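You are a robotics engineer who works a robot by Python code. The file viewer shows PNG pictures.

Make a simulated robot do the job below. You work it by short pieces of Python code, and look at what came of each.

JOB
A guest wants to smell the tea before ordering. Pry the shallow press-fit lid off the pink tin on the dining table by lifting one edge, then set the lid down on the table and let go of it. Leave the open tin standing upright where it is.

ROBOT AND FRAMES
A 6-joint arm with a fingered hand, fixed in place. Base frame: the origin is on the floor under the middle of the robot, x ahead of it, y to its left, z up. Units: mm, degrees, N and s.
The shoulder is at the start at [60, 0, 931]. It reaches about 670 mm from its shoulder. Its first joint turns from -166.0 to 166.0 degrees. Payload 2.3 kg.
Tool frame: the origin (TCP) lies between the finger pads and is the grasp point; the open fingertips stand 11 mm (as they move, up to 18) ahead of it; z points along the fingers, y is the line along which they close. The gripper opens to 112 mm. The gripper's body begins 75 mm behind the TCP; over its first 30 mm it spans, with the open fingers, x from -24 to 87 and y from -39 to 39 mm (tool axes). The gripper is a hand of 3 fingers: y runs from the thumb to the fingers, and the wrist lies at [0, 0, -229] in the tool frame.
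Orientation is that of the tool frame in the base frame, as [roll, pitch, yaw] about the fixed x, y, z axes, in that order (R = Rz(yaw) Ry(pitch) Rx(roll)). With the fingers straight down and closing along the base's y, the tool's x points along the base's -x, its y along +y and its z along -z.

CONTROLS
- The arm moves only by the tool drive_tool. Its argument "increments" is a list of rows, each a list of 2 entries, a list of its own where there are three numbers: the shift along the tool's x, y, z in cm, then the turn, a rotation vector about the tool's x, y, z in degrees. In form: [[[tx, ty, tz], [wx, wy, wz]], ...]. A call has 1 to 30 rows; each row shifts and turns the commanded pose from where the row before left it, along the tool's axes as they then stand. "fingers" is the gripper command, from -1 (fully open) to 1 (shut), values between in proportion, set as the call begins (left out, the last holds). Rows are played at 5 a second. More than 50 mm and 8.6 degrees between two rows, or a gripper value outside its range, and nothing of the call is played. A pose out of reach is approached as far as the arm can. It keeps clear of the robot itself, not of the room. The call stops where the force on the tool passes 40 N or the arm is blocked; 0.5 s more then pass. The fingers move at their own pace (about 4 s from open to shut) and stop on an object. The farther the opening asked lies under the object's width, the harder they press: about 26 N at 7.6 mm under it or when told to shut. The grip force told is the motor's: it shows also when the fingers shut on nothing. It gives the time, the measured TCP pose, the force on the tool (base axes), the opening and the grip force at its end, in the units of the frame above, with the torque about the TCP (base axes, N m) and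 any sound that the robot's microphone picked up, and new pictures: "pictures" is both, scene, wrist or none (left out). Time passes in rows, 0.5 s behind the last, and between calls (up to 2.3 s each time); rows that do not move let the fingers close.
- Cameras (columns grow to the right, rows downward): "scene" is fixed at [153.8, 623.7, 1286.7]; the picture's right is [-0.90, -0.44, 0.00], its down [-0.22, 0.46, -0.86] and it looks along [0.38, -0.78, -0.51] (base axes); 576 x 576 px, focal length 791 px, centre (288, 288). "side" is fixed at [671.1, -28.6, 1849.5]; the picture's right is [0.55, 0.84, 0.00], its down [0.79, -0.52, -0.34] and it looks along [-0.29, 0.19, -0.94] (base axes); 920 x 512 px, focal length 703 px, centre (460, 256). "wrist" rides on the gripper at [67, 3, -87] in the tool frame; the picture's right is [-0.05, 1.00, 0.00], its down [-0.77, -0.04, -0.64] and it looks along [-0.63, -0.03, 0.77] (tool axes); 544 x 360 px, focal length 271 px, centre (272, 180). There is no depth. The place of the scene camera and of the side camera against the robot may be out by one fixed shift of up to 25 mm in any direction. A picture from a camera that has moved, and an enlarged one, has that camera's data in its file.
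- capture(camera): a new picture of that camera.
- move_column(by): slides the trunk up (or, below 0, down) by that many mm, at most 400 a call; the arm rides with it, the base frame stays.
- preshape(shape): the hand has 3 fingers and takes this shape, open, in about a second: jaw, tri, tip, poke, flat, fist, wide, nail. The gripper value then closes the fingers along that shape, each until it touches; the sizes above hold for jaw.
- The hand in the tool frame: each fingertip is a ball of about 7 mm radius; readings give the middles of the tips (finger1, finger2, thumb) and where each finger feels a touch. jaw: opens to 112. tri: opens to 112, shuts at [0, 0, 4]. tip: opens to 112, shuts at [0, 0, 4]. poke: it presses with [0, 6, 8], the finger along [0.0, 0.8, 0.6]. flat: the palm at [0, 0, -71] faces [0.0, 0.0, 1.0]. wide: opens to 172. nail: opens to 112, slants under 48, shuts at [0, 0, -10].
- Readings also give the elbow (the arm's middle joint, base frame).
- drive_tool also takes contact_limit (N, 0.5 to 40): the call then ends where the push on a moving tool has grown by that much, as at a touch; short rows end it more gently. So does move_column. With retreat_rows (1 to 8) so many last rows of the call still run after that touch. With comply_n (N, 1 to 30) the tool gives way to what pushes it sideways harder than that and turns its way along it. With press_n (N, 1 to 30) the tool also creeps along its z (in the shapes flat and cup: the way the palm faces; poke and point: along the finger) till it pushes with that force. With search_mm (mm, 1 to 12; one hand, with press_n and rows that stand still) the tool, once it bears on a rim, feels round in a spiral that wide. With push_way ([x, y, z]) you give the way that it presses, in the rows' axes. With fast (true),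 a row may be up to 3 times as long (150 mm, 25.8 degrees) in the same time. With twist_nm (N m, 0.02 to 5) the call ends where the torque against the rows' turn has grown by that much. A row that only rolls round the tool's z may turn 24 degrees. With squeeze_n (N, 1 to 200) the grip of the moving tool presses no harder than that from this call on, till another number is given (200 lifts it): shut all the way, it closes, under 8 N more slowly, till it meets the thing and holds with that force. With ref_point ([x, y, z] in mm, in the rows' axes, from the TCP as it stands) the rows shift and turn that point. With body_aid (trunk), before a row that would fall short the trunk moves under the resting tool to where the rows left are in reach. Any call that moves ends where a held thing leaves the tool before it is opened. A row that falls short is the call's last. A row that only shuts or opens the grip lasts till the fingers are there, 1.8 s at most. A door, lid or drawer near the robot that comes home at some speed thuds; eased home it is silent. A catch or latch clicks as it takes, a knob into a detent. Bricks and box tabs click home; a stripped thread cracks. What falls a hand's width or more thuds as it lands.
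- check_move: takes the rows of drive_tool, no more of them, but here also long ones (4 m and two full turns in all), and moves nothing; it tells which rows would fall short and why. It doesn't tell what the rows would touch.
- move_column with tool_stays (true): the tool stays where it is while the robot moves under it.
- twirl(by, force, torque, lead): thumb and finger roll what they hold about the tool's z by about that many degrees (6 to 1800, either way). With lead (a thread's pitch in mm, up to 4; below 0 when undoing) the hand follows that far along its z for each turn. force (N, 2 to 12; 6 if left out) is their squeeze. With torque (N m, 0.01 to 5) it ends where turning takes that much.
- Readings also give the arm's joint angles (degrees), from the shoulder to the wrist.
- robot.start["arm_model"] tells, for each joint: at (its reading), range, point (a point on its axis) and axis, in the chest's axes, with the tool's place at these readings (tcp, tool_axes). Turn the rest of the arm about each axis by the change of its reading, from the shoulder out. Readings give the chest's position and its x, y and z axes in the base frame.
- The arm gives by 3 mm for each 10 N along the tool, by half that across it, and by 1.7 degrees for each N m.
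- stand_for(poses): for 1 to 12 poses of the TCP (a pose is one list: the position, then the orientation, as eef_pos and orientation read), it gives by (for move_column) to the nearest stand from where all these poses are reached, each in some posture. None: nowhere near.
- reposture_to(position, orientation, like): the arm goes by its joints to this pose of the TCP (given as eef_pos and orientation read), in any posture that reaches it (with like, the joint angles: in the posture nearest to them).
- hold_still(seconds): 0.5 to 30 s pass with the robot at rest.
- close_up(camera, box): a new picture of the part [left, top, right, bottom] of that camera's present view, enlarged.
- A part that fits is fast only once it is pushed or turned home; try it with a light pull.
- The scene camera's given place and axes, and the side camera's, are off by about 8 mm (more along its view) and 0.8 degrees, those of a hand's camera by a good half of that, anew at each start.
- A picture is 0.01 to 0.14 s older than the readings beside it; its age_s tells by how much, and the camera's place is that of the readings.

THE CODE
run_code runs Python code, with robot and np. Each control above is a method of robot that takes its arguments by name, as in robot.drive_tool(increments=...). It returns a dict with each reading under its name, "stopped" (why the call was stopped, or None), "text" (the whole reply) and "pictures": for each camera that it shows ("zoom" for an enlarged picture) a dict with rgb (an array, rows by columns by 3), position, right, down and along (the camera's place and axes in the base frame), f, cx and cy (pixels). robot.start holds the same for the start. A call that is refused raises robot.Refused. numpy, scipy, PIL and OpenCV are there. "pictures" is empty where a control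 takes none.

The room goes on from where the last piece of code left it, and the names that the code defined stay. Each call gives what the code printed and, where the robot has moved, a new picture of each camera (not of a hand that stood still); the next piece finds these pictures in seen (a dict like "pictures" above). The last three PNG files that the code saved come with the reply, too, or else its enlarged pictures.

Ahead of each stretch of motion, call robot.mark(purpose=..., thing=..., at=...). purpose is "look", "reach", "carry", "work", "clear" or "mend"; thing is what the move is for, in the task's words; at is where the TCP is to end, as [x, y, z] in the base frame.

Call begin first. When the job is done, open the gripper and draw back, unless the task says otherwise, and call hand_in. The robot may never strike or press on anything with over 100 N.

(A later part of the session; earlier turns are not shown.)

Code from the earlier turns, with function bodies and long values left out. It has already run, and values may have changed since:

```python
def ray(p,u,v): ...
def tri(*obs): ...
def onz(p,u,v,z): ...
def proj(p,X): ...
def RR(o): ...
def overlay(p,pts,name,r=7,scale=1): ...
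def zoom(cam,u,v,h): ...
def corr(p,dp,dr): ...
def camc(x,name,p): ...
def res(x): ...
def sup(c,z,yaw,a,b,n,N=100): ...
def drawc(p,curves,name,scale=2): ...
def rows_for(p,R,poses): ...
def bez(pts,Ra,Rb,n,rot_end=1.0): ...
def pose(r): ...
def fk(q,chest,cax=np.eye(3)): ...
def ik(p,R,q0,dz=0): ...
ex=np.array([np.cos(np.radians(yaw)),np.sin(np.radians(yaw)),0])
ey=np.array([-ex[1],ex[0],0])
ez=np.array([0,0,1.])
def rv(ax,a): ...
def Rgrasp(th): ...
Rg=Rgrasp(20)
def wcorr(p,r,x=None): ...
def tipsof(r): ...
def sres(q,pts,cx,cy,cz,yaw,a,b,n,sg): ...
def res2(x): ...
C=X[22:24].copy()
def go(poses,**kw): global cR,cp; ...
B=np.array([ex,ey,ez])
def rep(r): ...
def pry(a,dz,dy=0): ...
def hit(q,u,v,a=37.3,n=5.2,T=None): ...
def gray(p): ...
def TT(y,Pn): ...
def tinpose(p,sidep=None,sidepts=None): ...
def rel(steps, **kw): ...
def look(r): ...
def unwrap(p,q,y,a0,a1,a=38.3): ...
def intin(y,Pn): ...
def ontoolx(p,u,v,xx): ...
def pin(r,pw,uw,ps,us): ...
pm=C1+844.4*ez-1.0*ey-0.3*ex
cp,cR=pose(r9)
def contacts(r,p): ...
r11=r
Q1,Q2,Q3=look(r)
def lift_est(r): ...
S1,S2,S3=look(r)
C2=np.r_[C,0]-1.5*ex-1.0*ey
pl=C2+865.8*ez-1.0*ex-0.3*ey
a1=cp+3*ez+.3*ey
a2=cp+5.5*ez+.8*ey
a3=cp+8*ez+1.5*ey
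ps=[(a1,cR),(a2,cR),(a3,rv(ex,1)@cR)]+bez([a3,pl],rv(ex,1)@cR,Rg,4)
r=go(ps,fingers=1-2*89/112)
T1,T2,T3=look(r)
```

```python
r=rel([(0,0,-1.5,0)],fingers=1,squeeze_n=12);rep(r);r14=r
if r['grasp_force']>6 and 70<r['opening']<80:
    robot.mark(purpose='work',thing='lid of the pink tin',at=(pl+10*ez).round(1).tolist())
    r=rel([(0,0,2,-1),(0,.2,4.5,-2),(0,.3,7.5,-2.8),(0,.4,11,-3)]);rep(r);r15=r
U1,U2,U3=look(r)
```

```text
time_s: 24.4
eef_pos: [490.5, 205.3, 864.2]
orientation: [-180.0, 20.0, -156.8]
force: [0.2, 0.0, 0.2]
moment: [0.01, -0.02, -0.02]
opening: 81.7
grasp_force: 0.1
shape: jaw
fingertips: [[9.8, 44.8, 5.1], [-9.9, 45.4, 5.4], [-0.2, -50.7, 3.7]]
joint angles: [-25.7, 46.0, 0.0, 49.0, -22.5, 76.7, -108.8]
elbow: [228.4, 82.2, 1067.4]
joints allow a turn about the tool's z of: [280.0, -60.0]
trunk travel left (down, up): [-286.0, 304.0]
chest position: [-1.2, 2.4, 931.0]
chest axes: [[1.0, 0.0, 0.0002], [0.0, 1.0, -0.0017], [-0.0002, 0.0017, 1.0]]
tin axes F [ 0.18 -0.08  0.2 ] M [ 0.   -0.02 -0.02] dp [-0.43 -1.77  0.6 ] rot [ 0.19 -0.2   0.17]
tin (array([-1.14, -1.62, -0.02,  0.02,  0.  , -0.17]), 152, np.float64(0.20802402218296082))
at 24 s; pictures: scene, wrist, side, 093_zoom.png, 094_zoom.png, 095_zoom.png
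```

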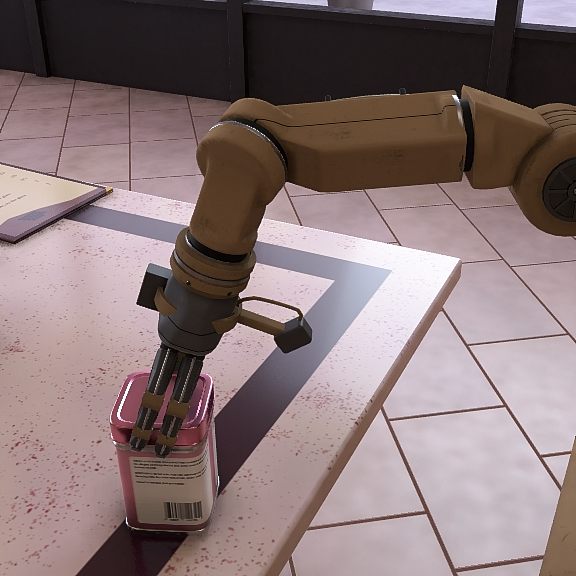

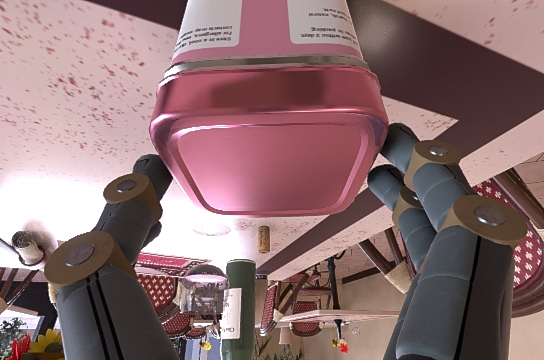

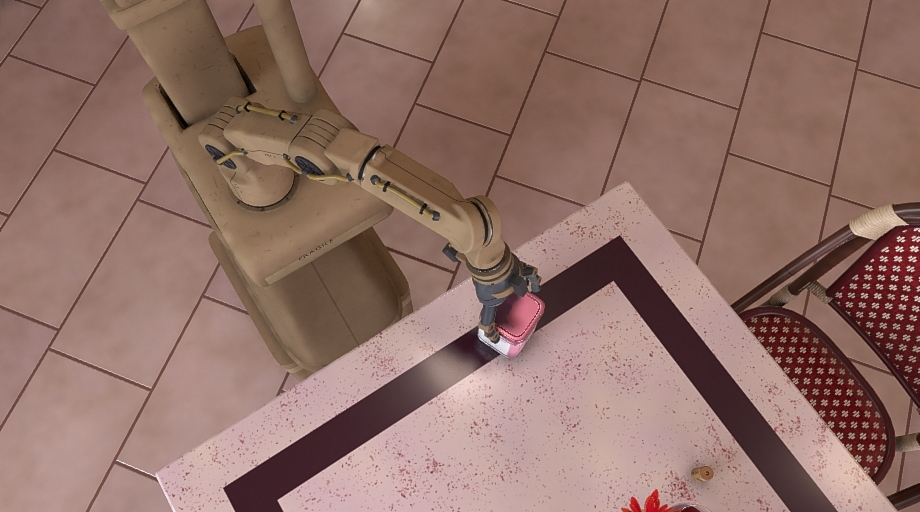

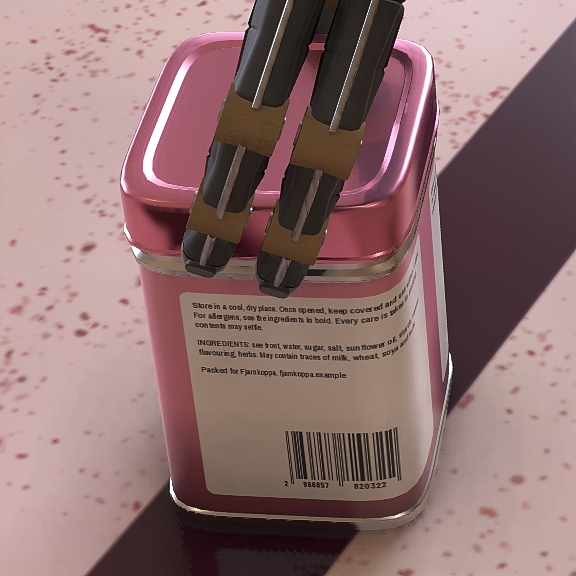

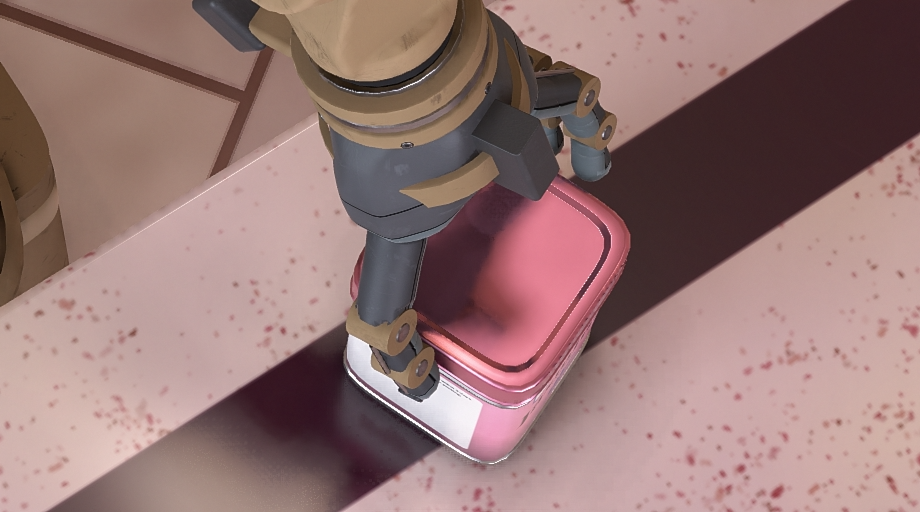

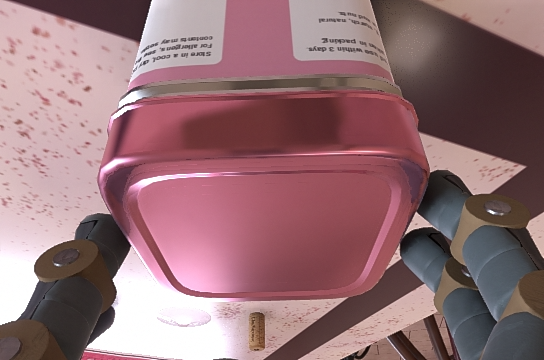

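```python
r=rel([(0,0,0,0)],fingers=1,squeeze_n=12);rep(r);r14=r
if r['grasp_force']>6 and 70<r['opening']<81:
    robot.mark(purpose='work',thing='lid of the pink tin',at=(pl+9*ez).round(1).tolist())
    r=rel([(0,0,2.5,-.7),(0,.2,5,-1.7),(0,.3,8,-2.6),(0,.4,11,-3)]);rep(r);r15=r
U1,U2,U3=look(r)
```

```text
time_s: 25.1
eef_pos: [490.6, 205.2, 864.1]
orientation: [-180.0, 20.0, -156.8]
force: [0.9, 0.6, -0.3]
mean force: [-0.41, 0.53, -0.08]
moment: [0.01, -0.02, 0.03]
opening: 75.7
grasp_force: 12.7
shape: jaw
fingertips: [[10.5, 42.9, 4.6], [-10.0, 42.6, 5.7], [-0.4, -47.6, 3.1]]
touch: [[10.5, 38.9, 3.9], [-10.2, 38.0, 4.5], [0.8, -42.6, 2.8]]
joint angles: [-25.7, 46.0, 0.0, 49.1, -22.4, 76.7, -108.9]
elbow: [230.4, 80.6, 1069.1]
joints allow a turn about the tool's z of: [280.0, -60.0]
trunk travel left (down, up): [-286.0, 304.0]
chest position: [-1.2, 2.5, 931.0]
chest axes: [[1.0, 0.0, 0.0001], [0.0, 1.0, -0.0017], [-0.0001, 0.0017, 1.0]]
tin axes F [ 1.06  0.2  -0.3 ] M [ 0.   -0.02  0.03] dp [-0.38 -1.9   0.5 ] rot [ 0.19 -0.2   0.17]
time_s: 26.2
eef_pos: [491.2, 205.6, 875.6]
orientation: [-177.0, 20.1, -155.7]
force: [-0.6, 0.4, -0.5]
moment: [0.04, -0.01, 0.03]
opening: 74.1
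grasp_force: 11.9
shape: jaw
fingertips: [[8.8, 43.8, 5.3], [-10.0, 42.6, 5.7], [-0.4, -47.6, 3.1]]
touch: [[9.5, 38.4, 4.7], [-10.2, 38.3, 5.3], [-0.1, -42.9, 1.4]]
joint angles: [-27.2, 46.8, 0.0, 44.7, -27.4, 81.4, -108.9]
elbow: [227.9, 89.4, 1064.6]
joints allow a turn about the tool's z of: [280.0, -60.0]
trunk travel left (down, up): [-286.0, 304.0]
chest position: [-1.3, 2.7, 931.0]
chest axes: [[1.0, 0.0, 0.0002], [0.0, 1.0, -0.0019], [-0.0002, 0.0019, 1.0]]
tin axes F [-0.39  0.6  -0.5 ] M [ 0.03 -0.02  0.03] dp [ 0.33 -1.77 12.  ] rot [-2.63 -0.32  0.24]
tin (array([-1.14, -1.62,  0.05,  0.07, -0.01, -0.16]), 147, np.float64(0.23059378677217932))
at 26 s; pictures: scene, wrist, side, 099_zoom.png, 100_zoom.png, 101_zoom.png
```

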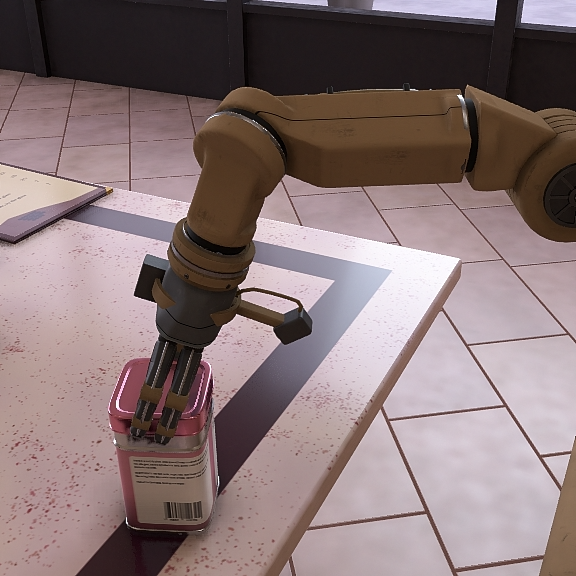

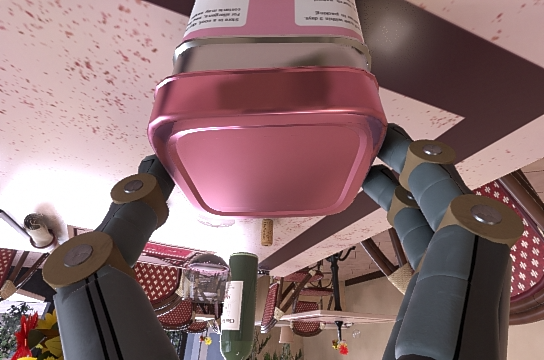

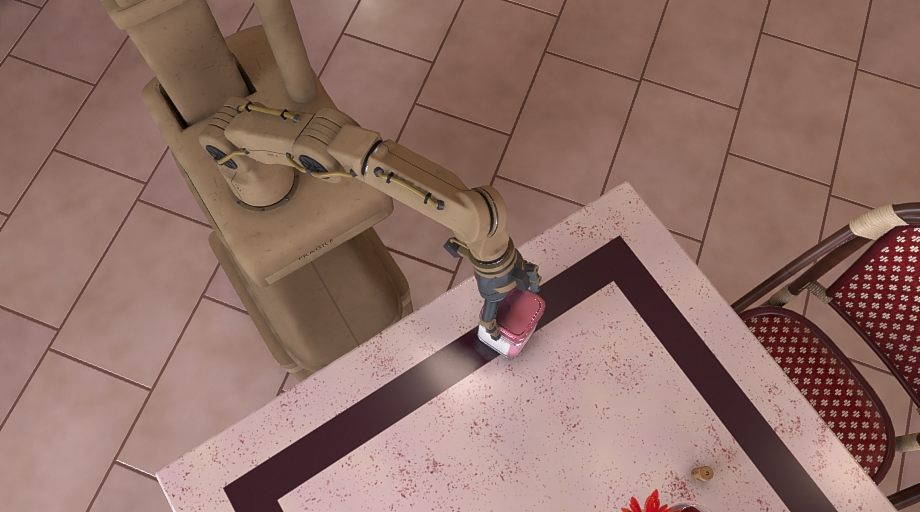

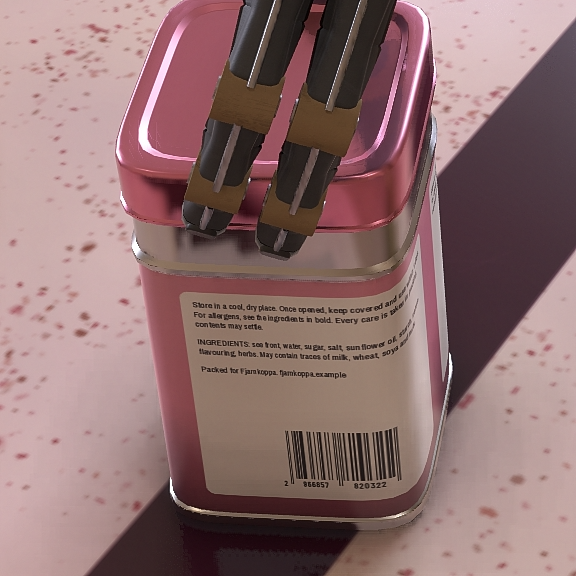

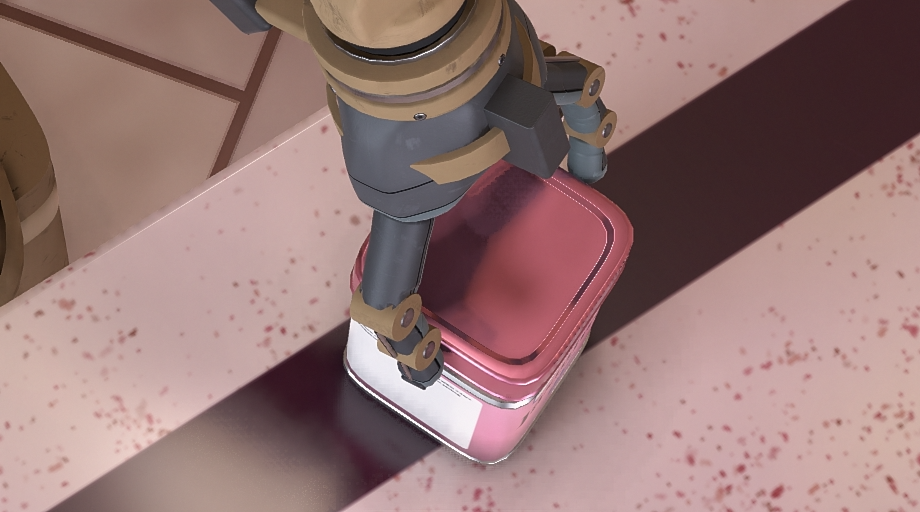

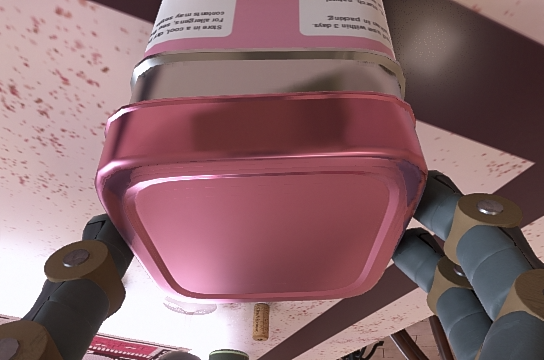

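```python
base=cp.copy();base[2]=0
wp=[(0,884),(0,893),(-6,900),(-20,904),(-42,905),(-68,904),(-94,898),(-115,885),(-128,865),(-134,840),(-135,815),(-135,795),(-135,781),(-135,774)]
ps=[]
for i,(dy,z) in enumerate(wp):
    ps.append((base+dy*ey+dy/9*ex+z*ez,rv(ex,-3*float(np.clip(1-(i-1)/4,0,1))-.2)@Rg))
chk=robot.check_move(increments=rows_for(cp,cR,ps+[(ps[-1][0]-11*ez,ps[-1][1])]))['text'];print(chk)
if 'every row is in reach' in chk:
    robot.mark(purpose='carry',thing='lid of the pink tin',at=(ps[-1][0]-7.5*ez).round(1).tolist())
    r=go(ps);rep(r)
    if r['stopped'] is None:
        r=rel([(0,0,-2.5,0),(0,0,-4.5,0),(0,0,-5.7,0),(0,0,-6.7,0),(0,0,-7.6,0),(0,0,-8.4,0),(0,0,-9.2,0)],contact_limit=1.5);rep(r);r16=r
V1=zoom('scene',200,410,95);V2=zoom('side',480,360,75);V3=zoom('wrist',275,130,130)
```

```text
every row is in reach
fingertips at the last pose, as now bent (base frame): [[506.0, 113.0, 754.0], [523.0, 120.0, 761.0], [550.0, 33.0, 759.0]]
time_s: 29.4
eef_pos: [531.0, 75.5, 771.5]
orientation: [179.8, 19.9, -156.7]
force: [0.0, -1.1, 0.2]
moment: [-0.03, 0.05, 0.02]
opening: 74.1
grasp_force: 12.2
shape: jaw
fingertips: [[8.8, 43.8, 5.3], [-10.5, 41.9, 5.2], [-0.4, -47.6, 3.1]]
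touch: [[10.1, 37.6, 5.4], [-10.4, 38.2, 4.9], [-0.6, -43.5, 1.6]]
joint angles: [-6.1, 51.4, 0.0, 63.9, -5.9, 53.4, -126.0]
elbow: [254.5, 22.0, 1052.0]
joints allow a turn about the tool's z of: [290.0, -40.0]
trunk travel left (down, up): [-286.0, 304.0]
chest position: [-1.1, 2.1, 931.0]
chest axes: [[1.0, 0.0, 0.0], [0.0, 1.0, -0.0013], [0.0, 0.0013, 1.0]]
tin axes F [-0.43 -1.01  0.2 ] M [-0.01  0.06  0.02] dp [ -14.34 -137.03  -92.1 ] rot [ 0.38 -0.1   0.34]
time_s: 31.1
eef_pos: [531.0, 75.7, 766.6]
orientation: [179.8, 19.9, -156.7]
force: [-0.7, 0.4, 0.7]
moment: [0.03, 0.05, 0.04]
opening: 74.1
grasp_force: 12.1
shape: jaw
fingertips: [[8.8, 43.8, 5.3], [-10.5, 41.9, 5.2], [-0.4, -47.6, 3.1]]
touch: [[9.8, 39.0, 4.3], [-10.1, 37.4, 5.4], [0.6, -43.7, 2.7]]
joint angles: [-6.2, 52.1, 0.0, 64.2, -5.4, 52.3, -125.8]
elbow: [257.6, 20.4, 1048.8]
joints allow a turn about the tool's z of: [290.0, -40.0]
trunk travel left (down, up): [-286.0, 304.0]
chest position: [-1.3, 2.1, 931.0]
chest axes: [[1.0, 0.0, 0.0002], [0.0, 1.0, -0.0013], [-0.0002, 0.0013, 1.0]]
stopped in row 6: the force on the tool changed by as much as was asked; the commanded pose now lies on the row's line, as far along as the tool got
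tin axes F [-0.49  0.64  0.7 ] M [0.05 0.03 0.04] dp [ -14.26 -136.85  -97.  ] rot [ 0.38 -0.1   0.34]
at 31 s; pictures: scene, wrist, side, 106_zoom.png, 107_zoom.png, 108_zoom.png
```

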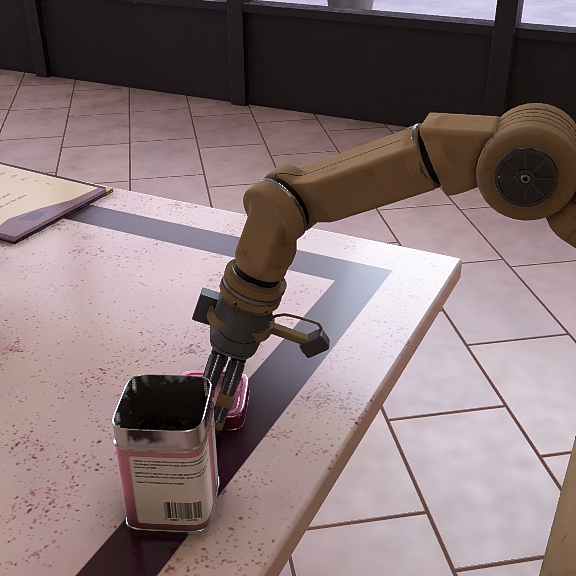

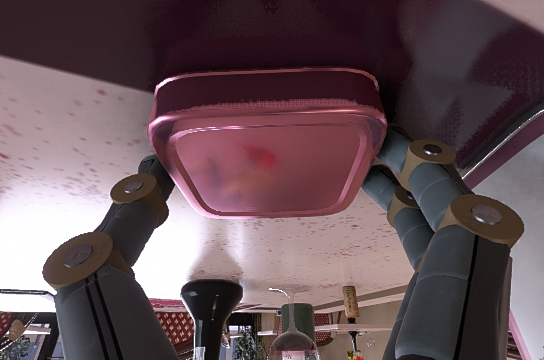

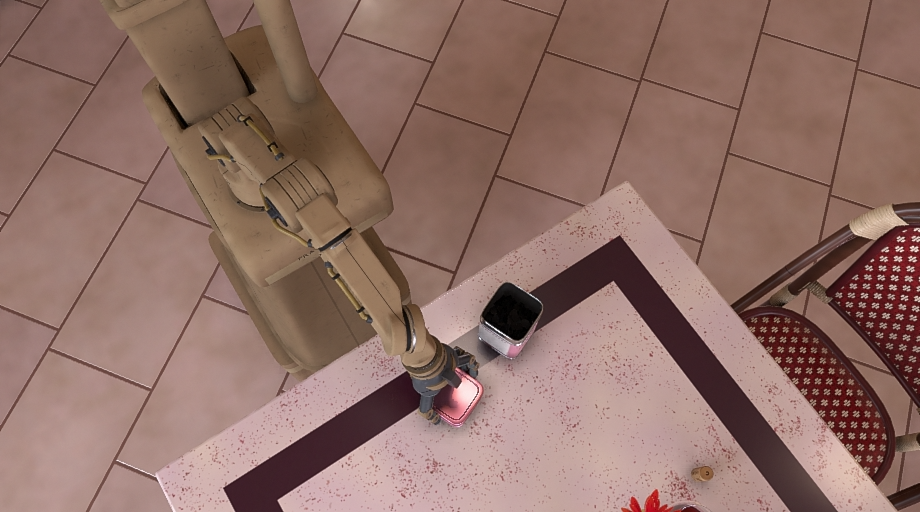

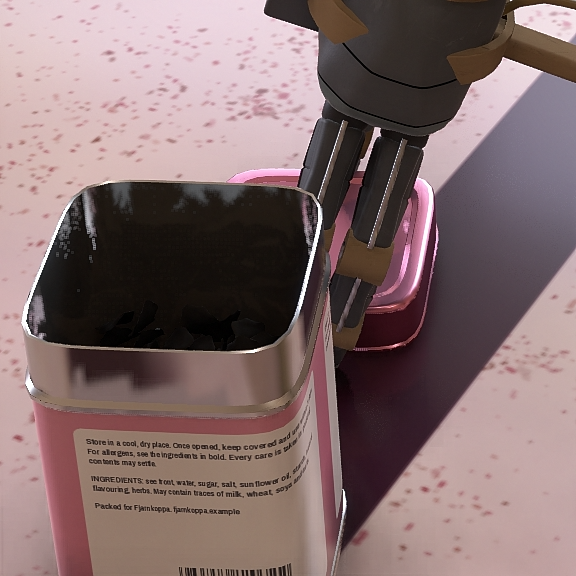

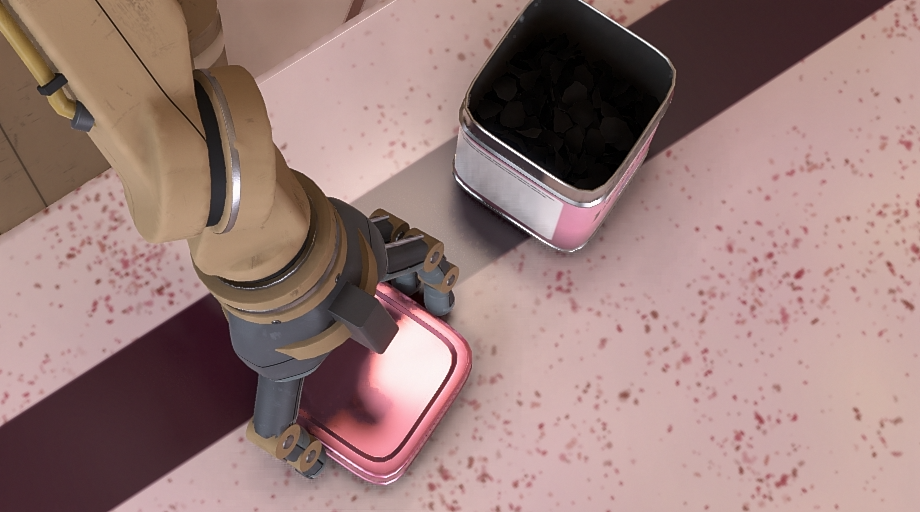

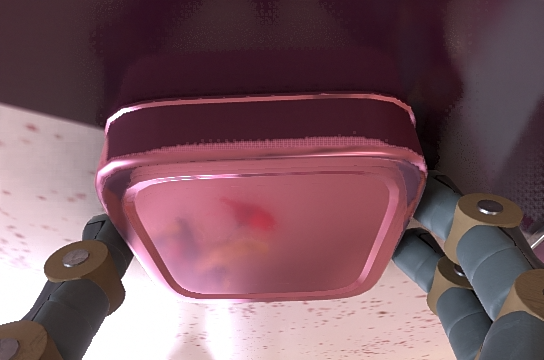

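```python
pe=cp-185*Rg[:,2]-25*ex-10*ey
ps=bez([cp,cp-90*Rg[:,2],pe],cR,cR,8)
chk=robot.check_move(increments=rows_for(cp,cR,ps))['text'];print(chk)
robot.mark(purpose='clear',thing='lid of the pink tin',at=pe.round(1).tolist())
r=rel([(0,0,0,0)],fingers=1-2*92/112);print(r['opening'],r['grasp_force'],r.get('touch'))
if 'every row is in reach' in chk and r['opening']>86:
    r=go(ps,fingers=-1);print(r['text'])
W1=zoom('scene',165,455,95);print('tin',tinpose(W1));W2=zoom('side',485,355,85)
```

```text
every row is in reach
fingertips at the last pose, as now bent (base frame): [[429.0, 69.0, 932.0], [446.0, 76.0, 939.0], [473.0, -11.0, 938.0]]
92.6 0.0 None
time_s: 34.6
eef_pos: [452.5, 33.2, 940.4]
orientation: [-180.0, 20.0, -156.7]
force: [-0.1, 0.0, 0.0]
moment: [0.03, 0.0, 0.01]
opening: 112.1
grasp_force: 0.2
shape: jaw
fingertips: [[9.6, 62.7, 4.5], [-9.8, 62.9, 5.2], [-0.3, -64.3, 3.3]]
joint angles: [-0.1, 20.4, 0.0, 72.4, -15.0, 81.6, -138.3]
elbow: [167.8, -1.7, 1134.5]
joints allow a turn about the tool's z of: [310.0, -30.0]
trunk travel left (down, up): [-286.0, 304.0]
chest position: [-1.4, 2.0, 931.0]
chest axes: [[1.0, 0.0, 0.0003], [0.0, 1.0, -0.0012], [-0.0003, 0.0012, 1.0]]
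tin (array([-1.1 , -1.74, -0.06, -0.  , -0.  , -0.23]), 133, np.float64(0.2054780840487632))
at 35 s; pictures: scene, wrist, side, 113_zoom.png, 114_zoom.png
```

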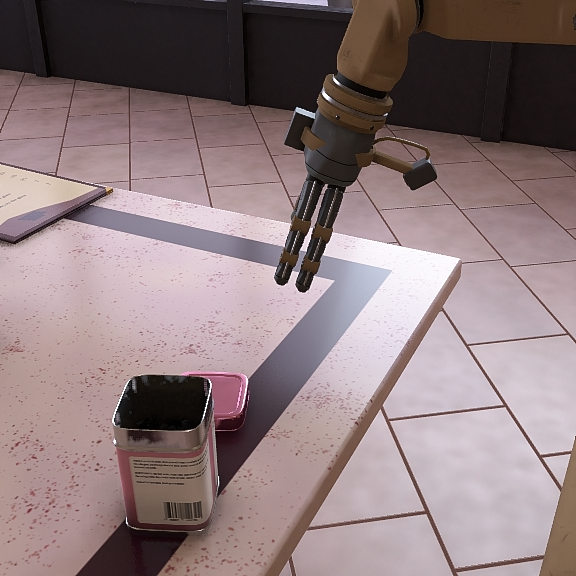

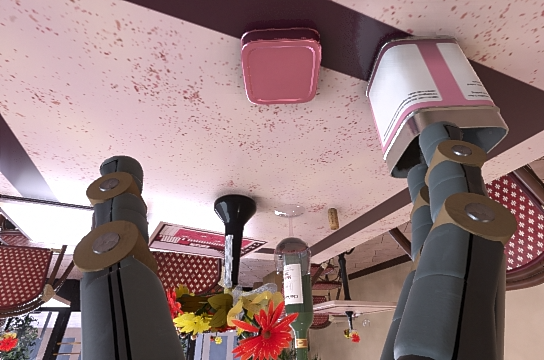

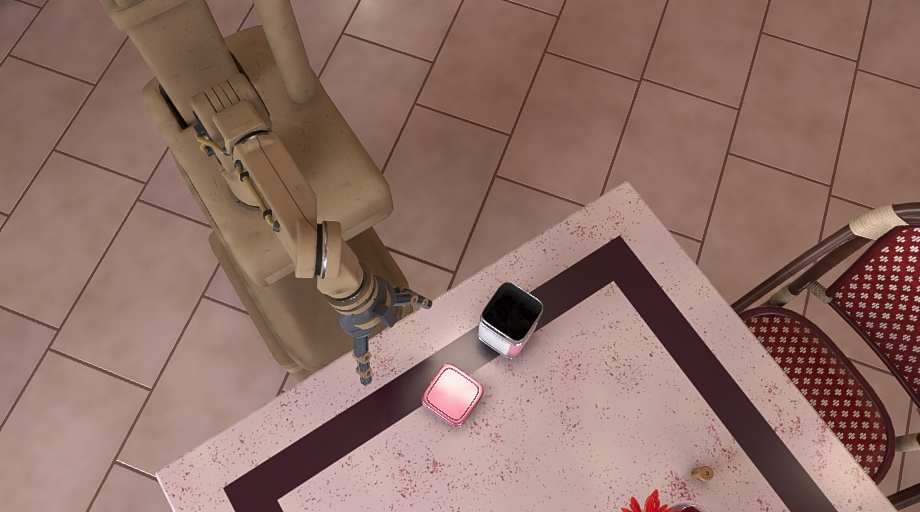

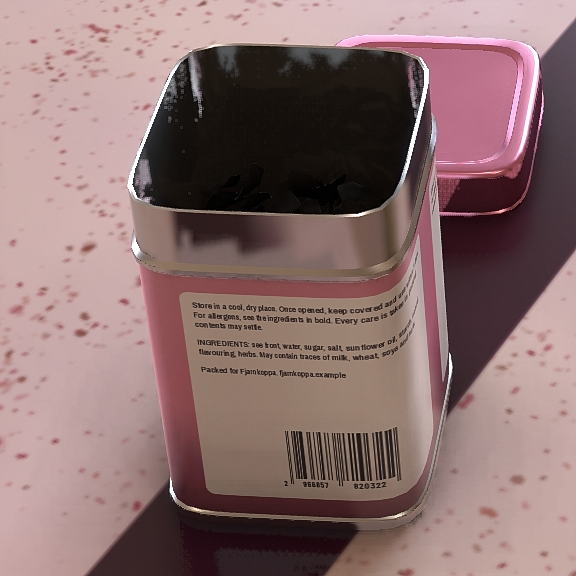

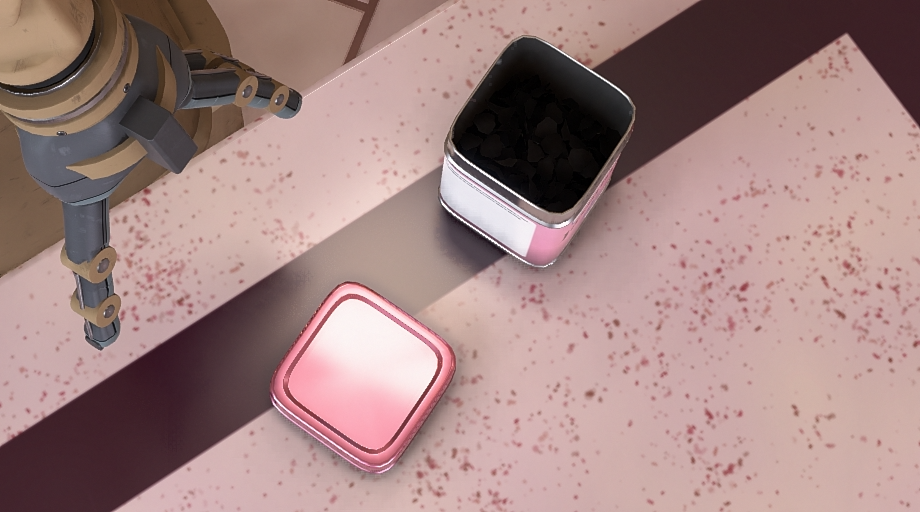

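Request:
hand_in()

```text
Handed in.
```

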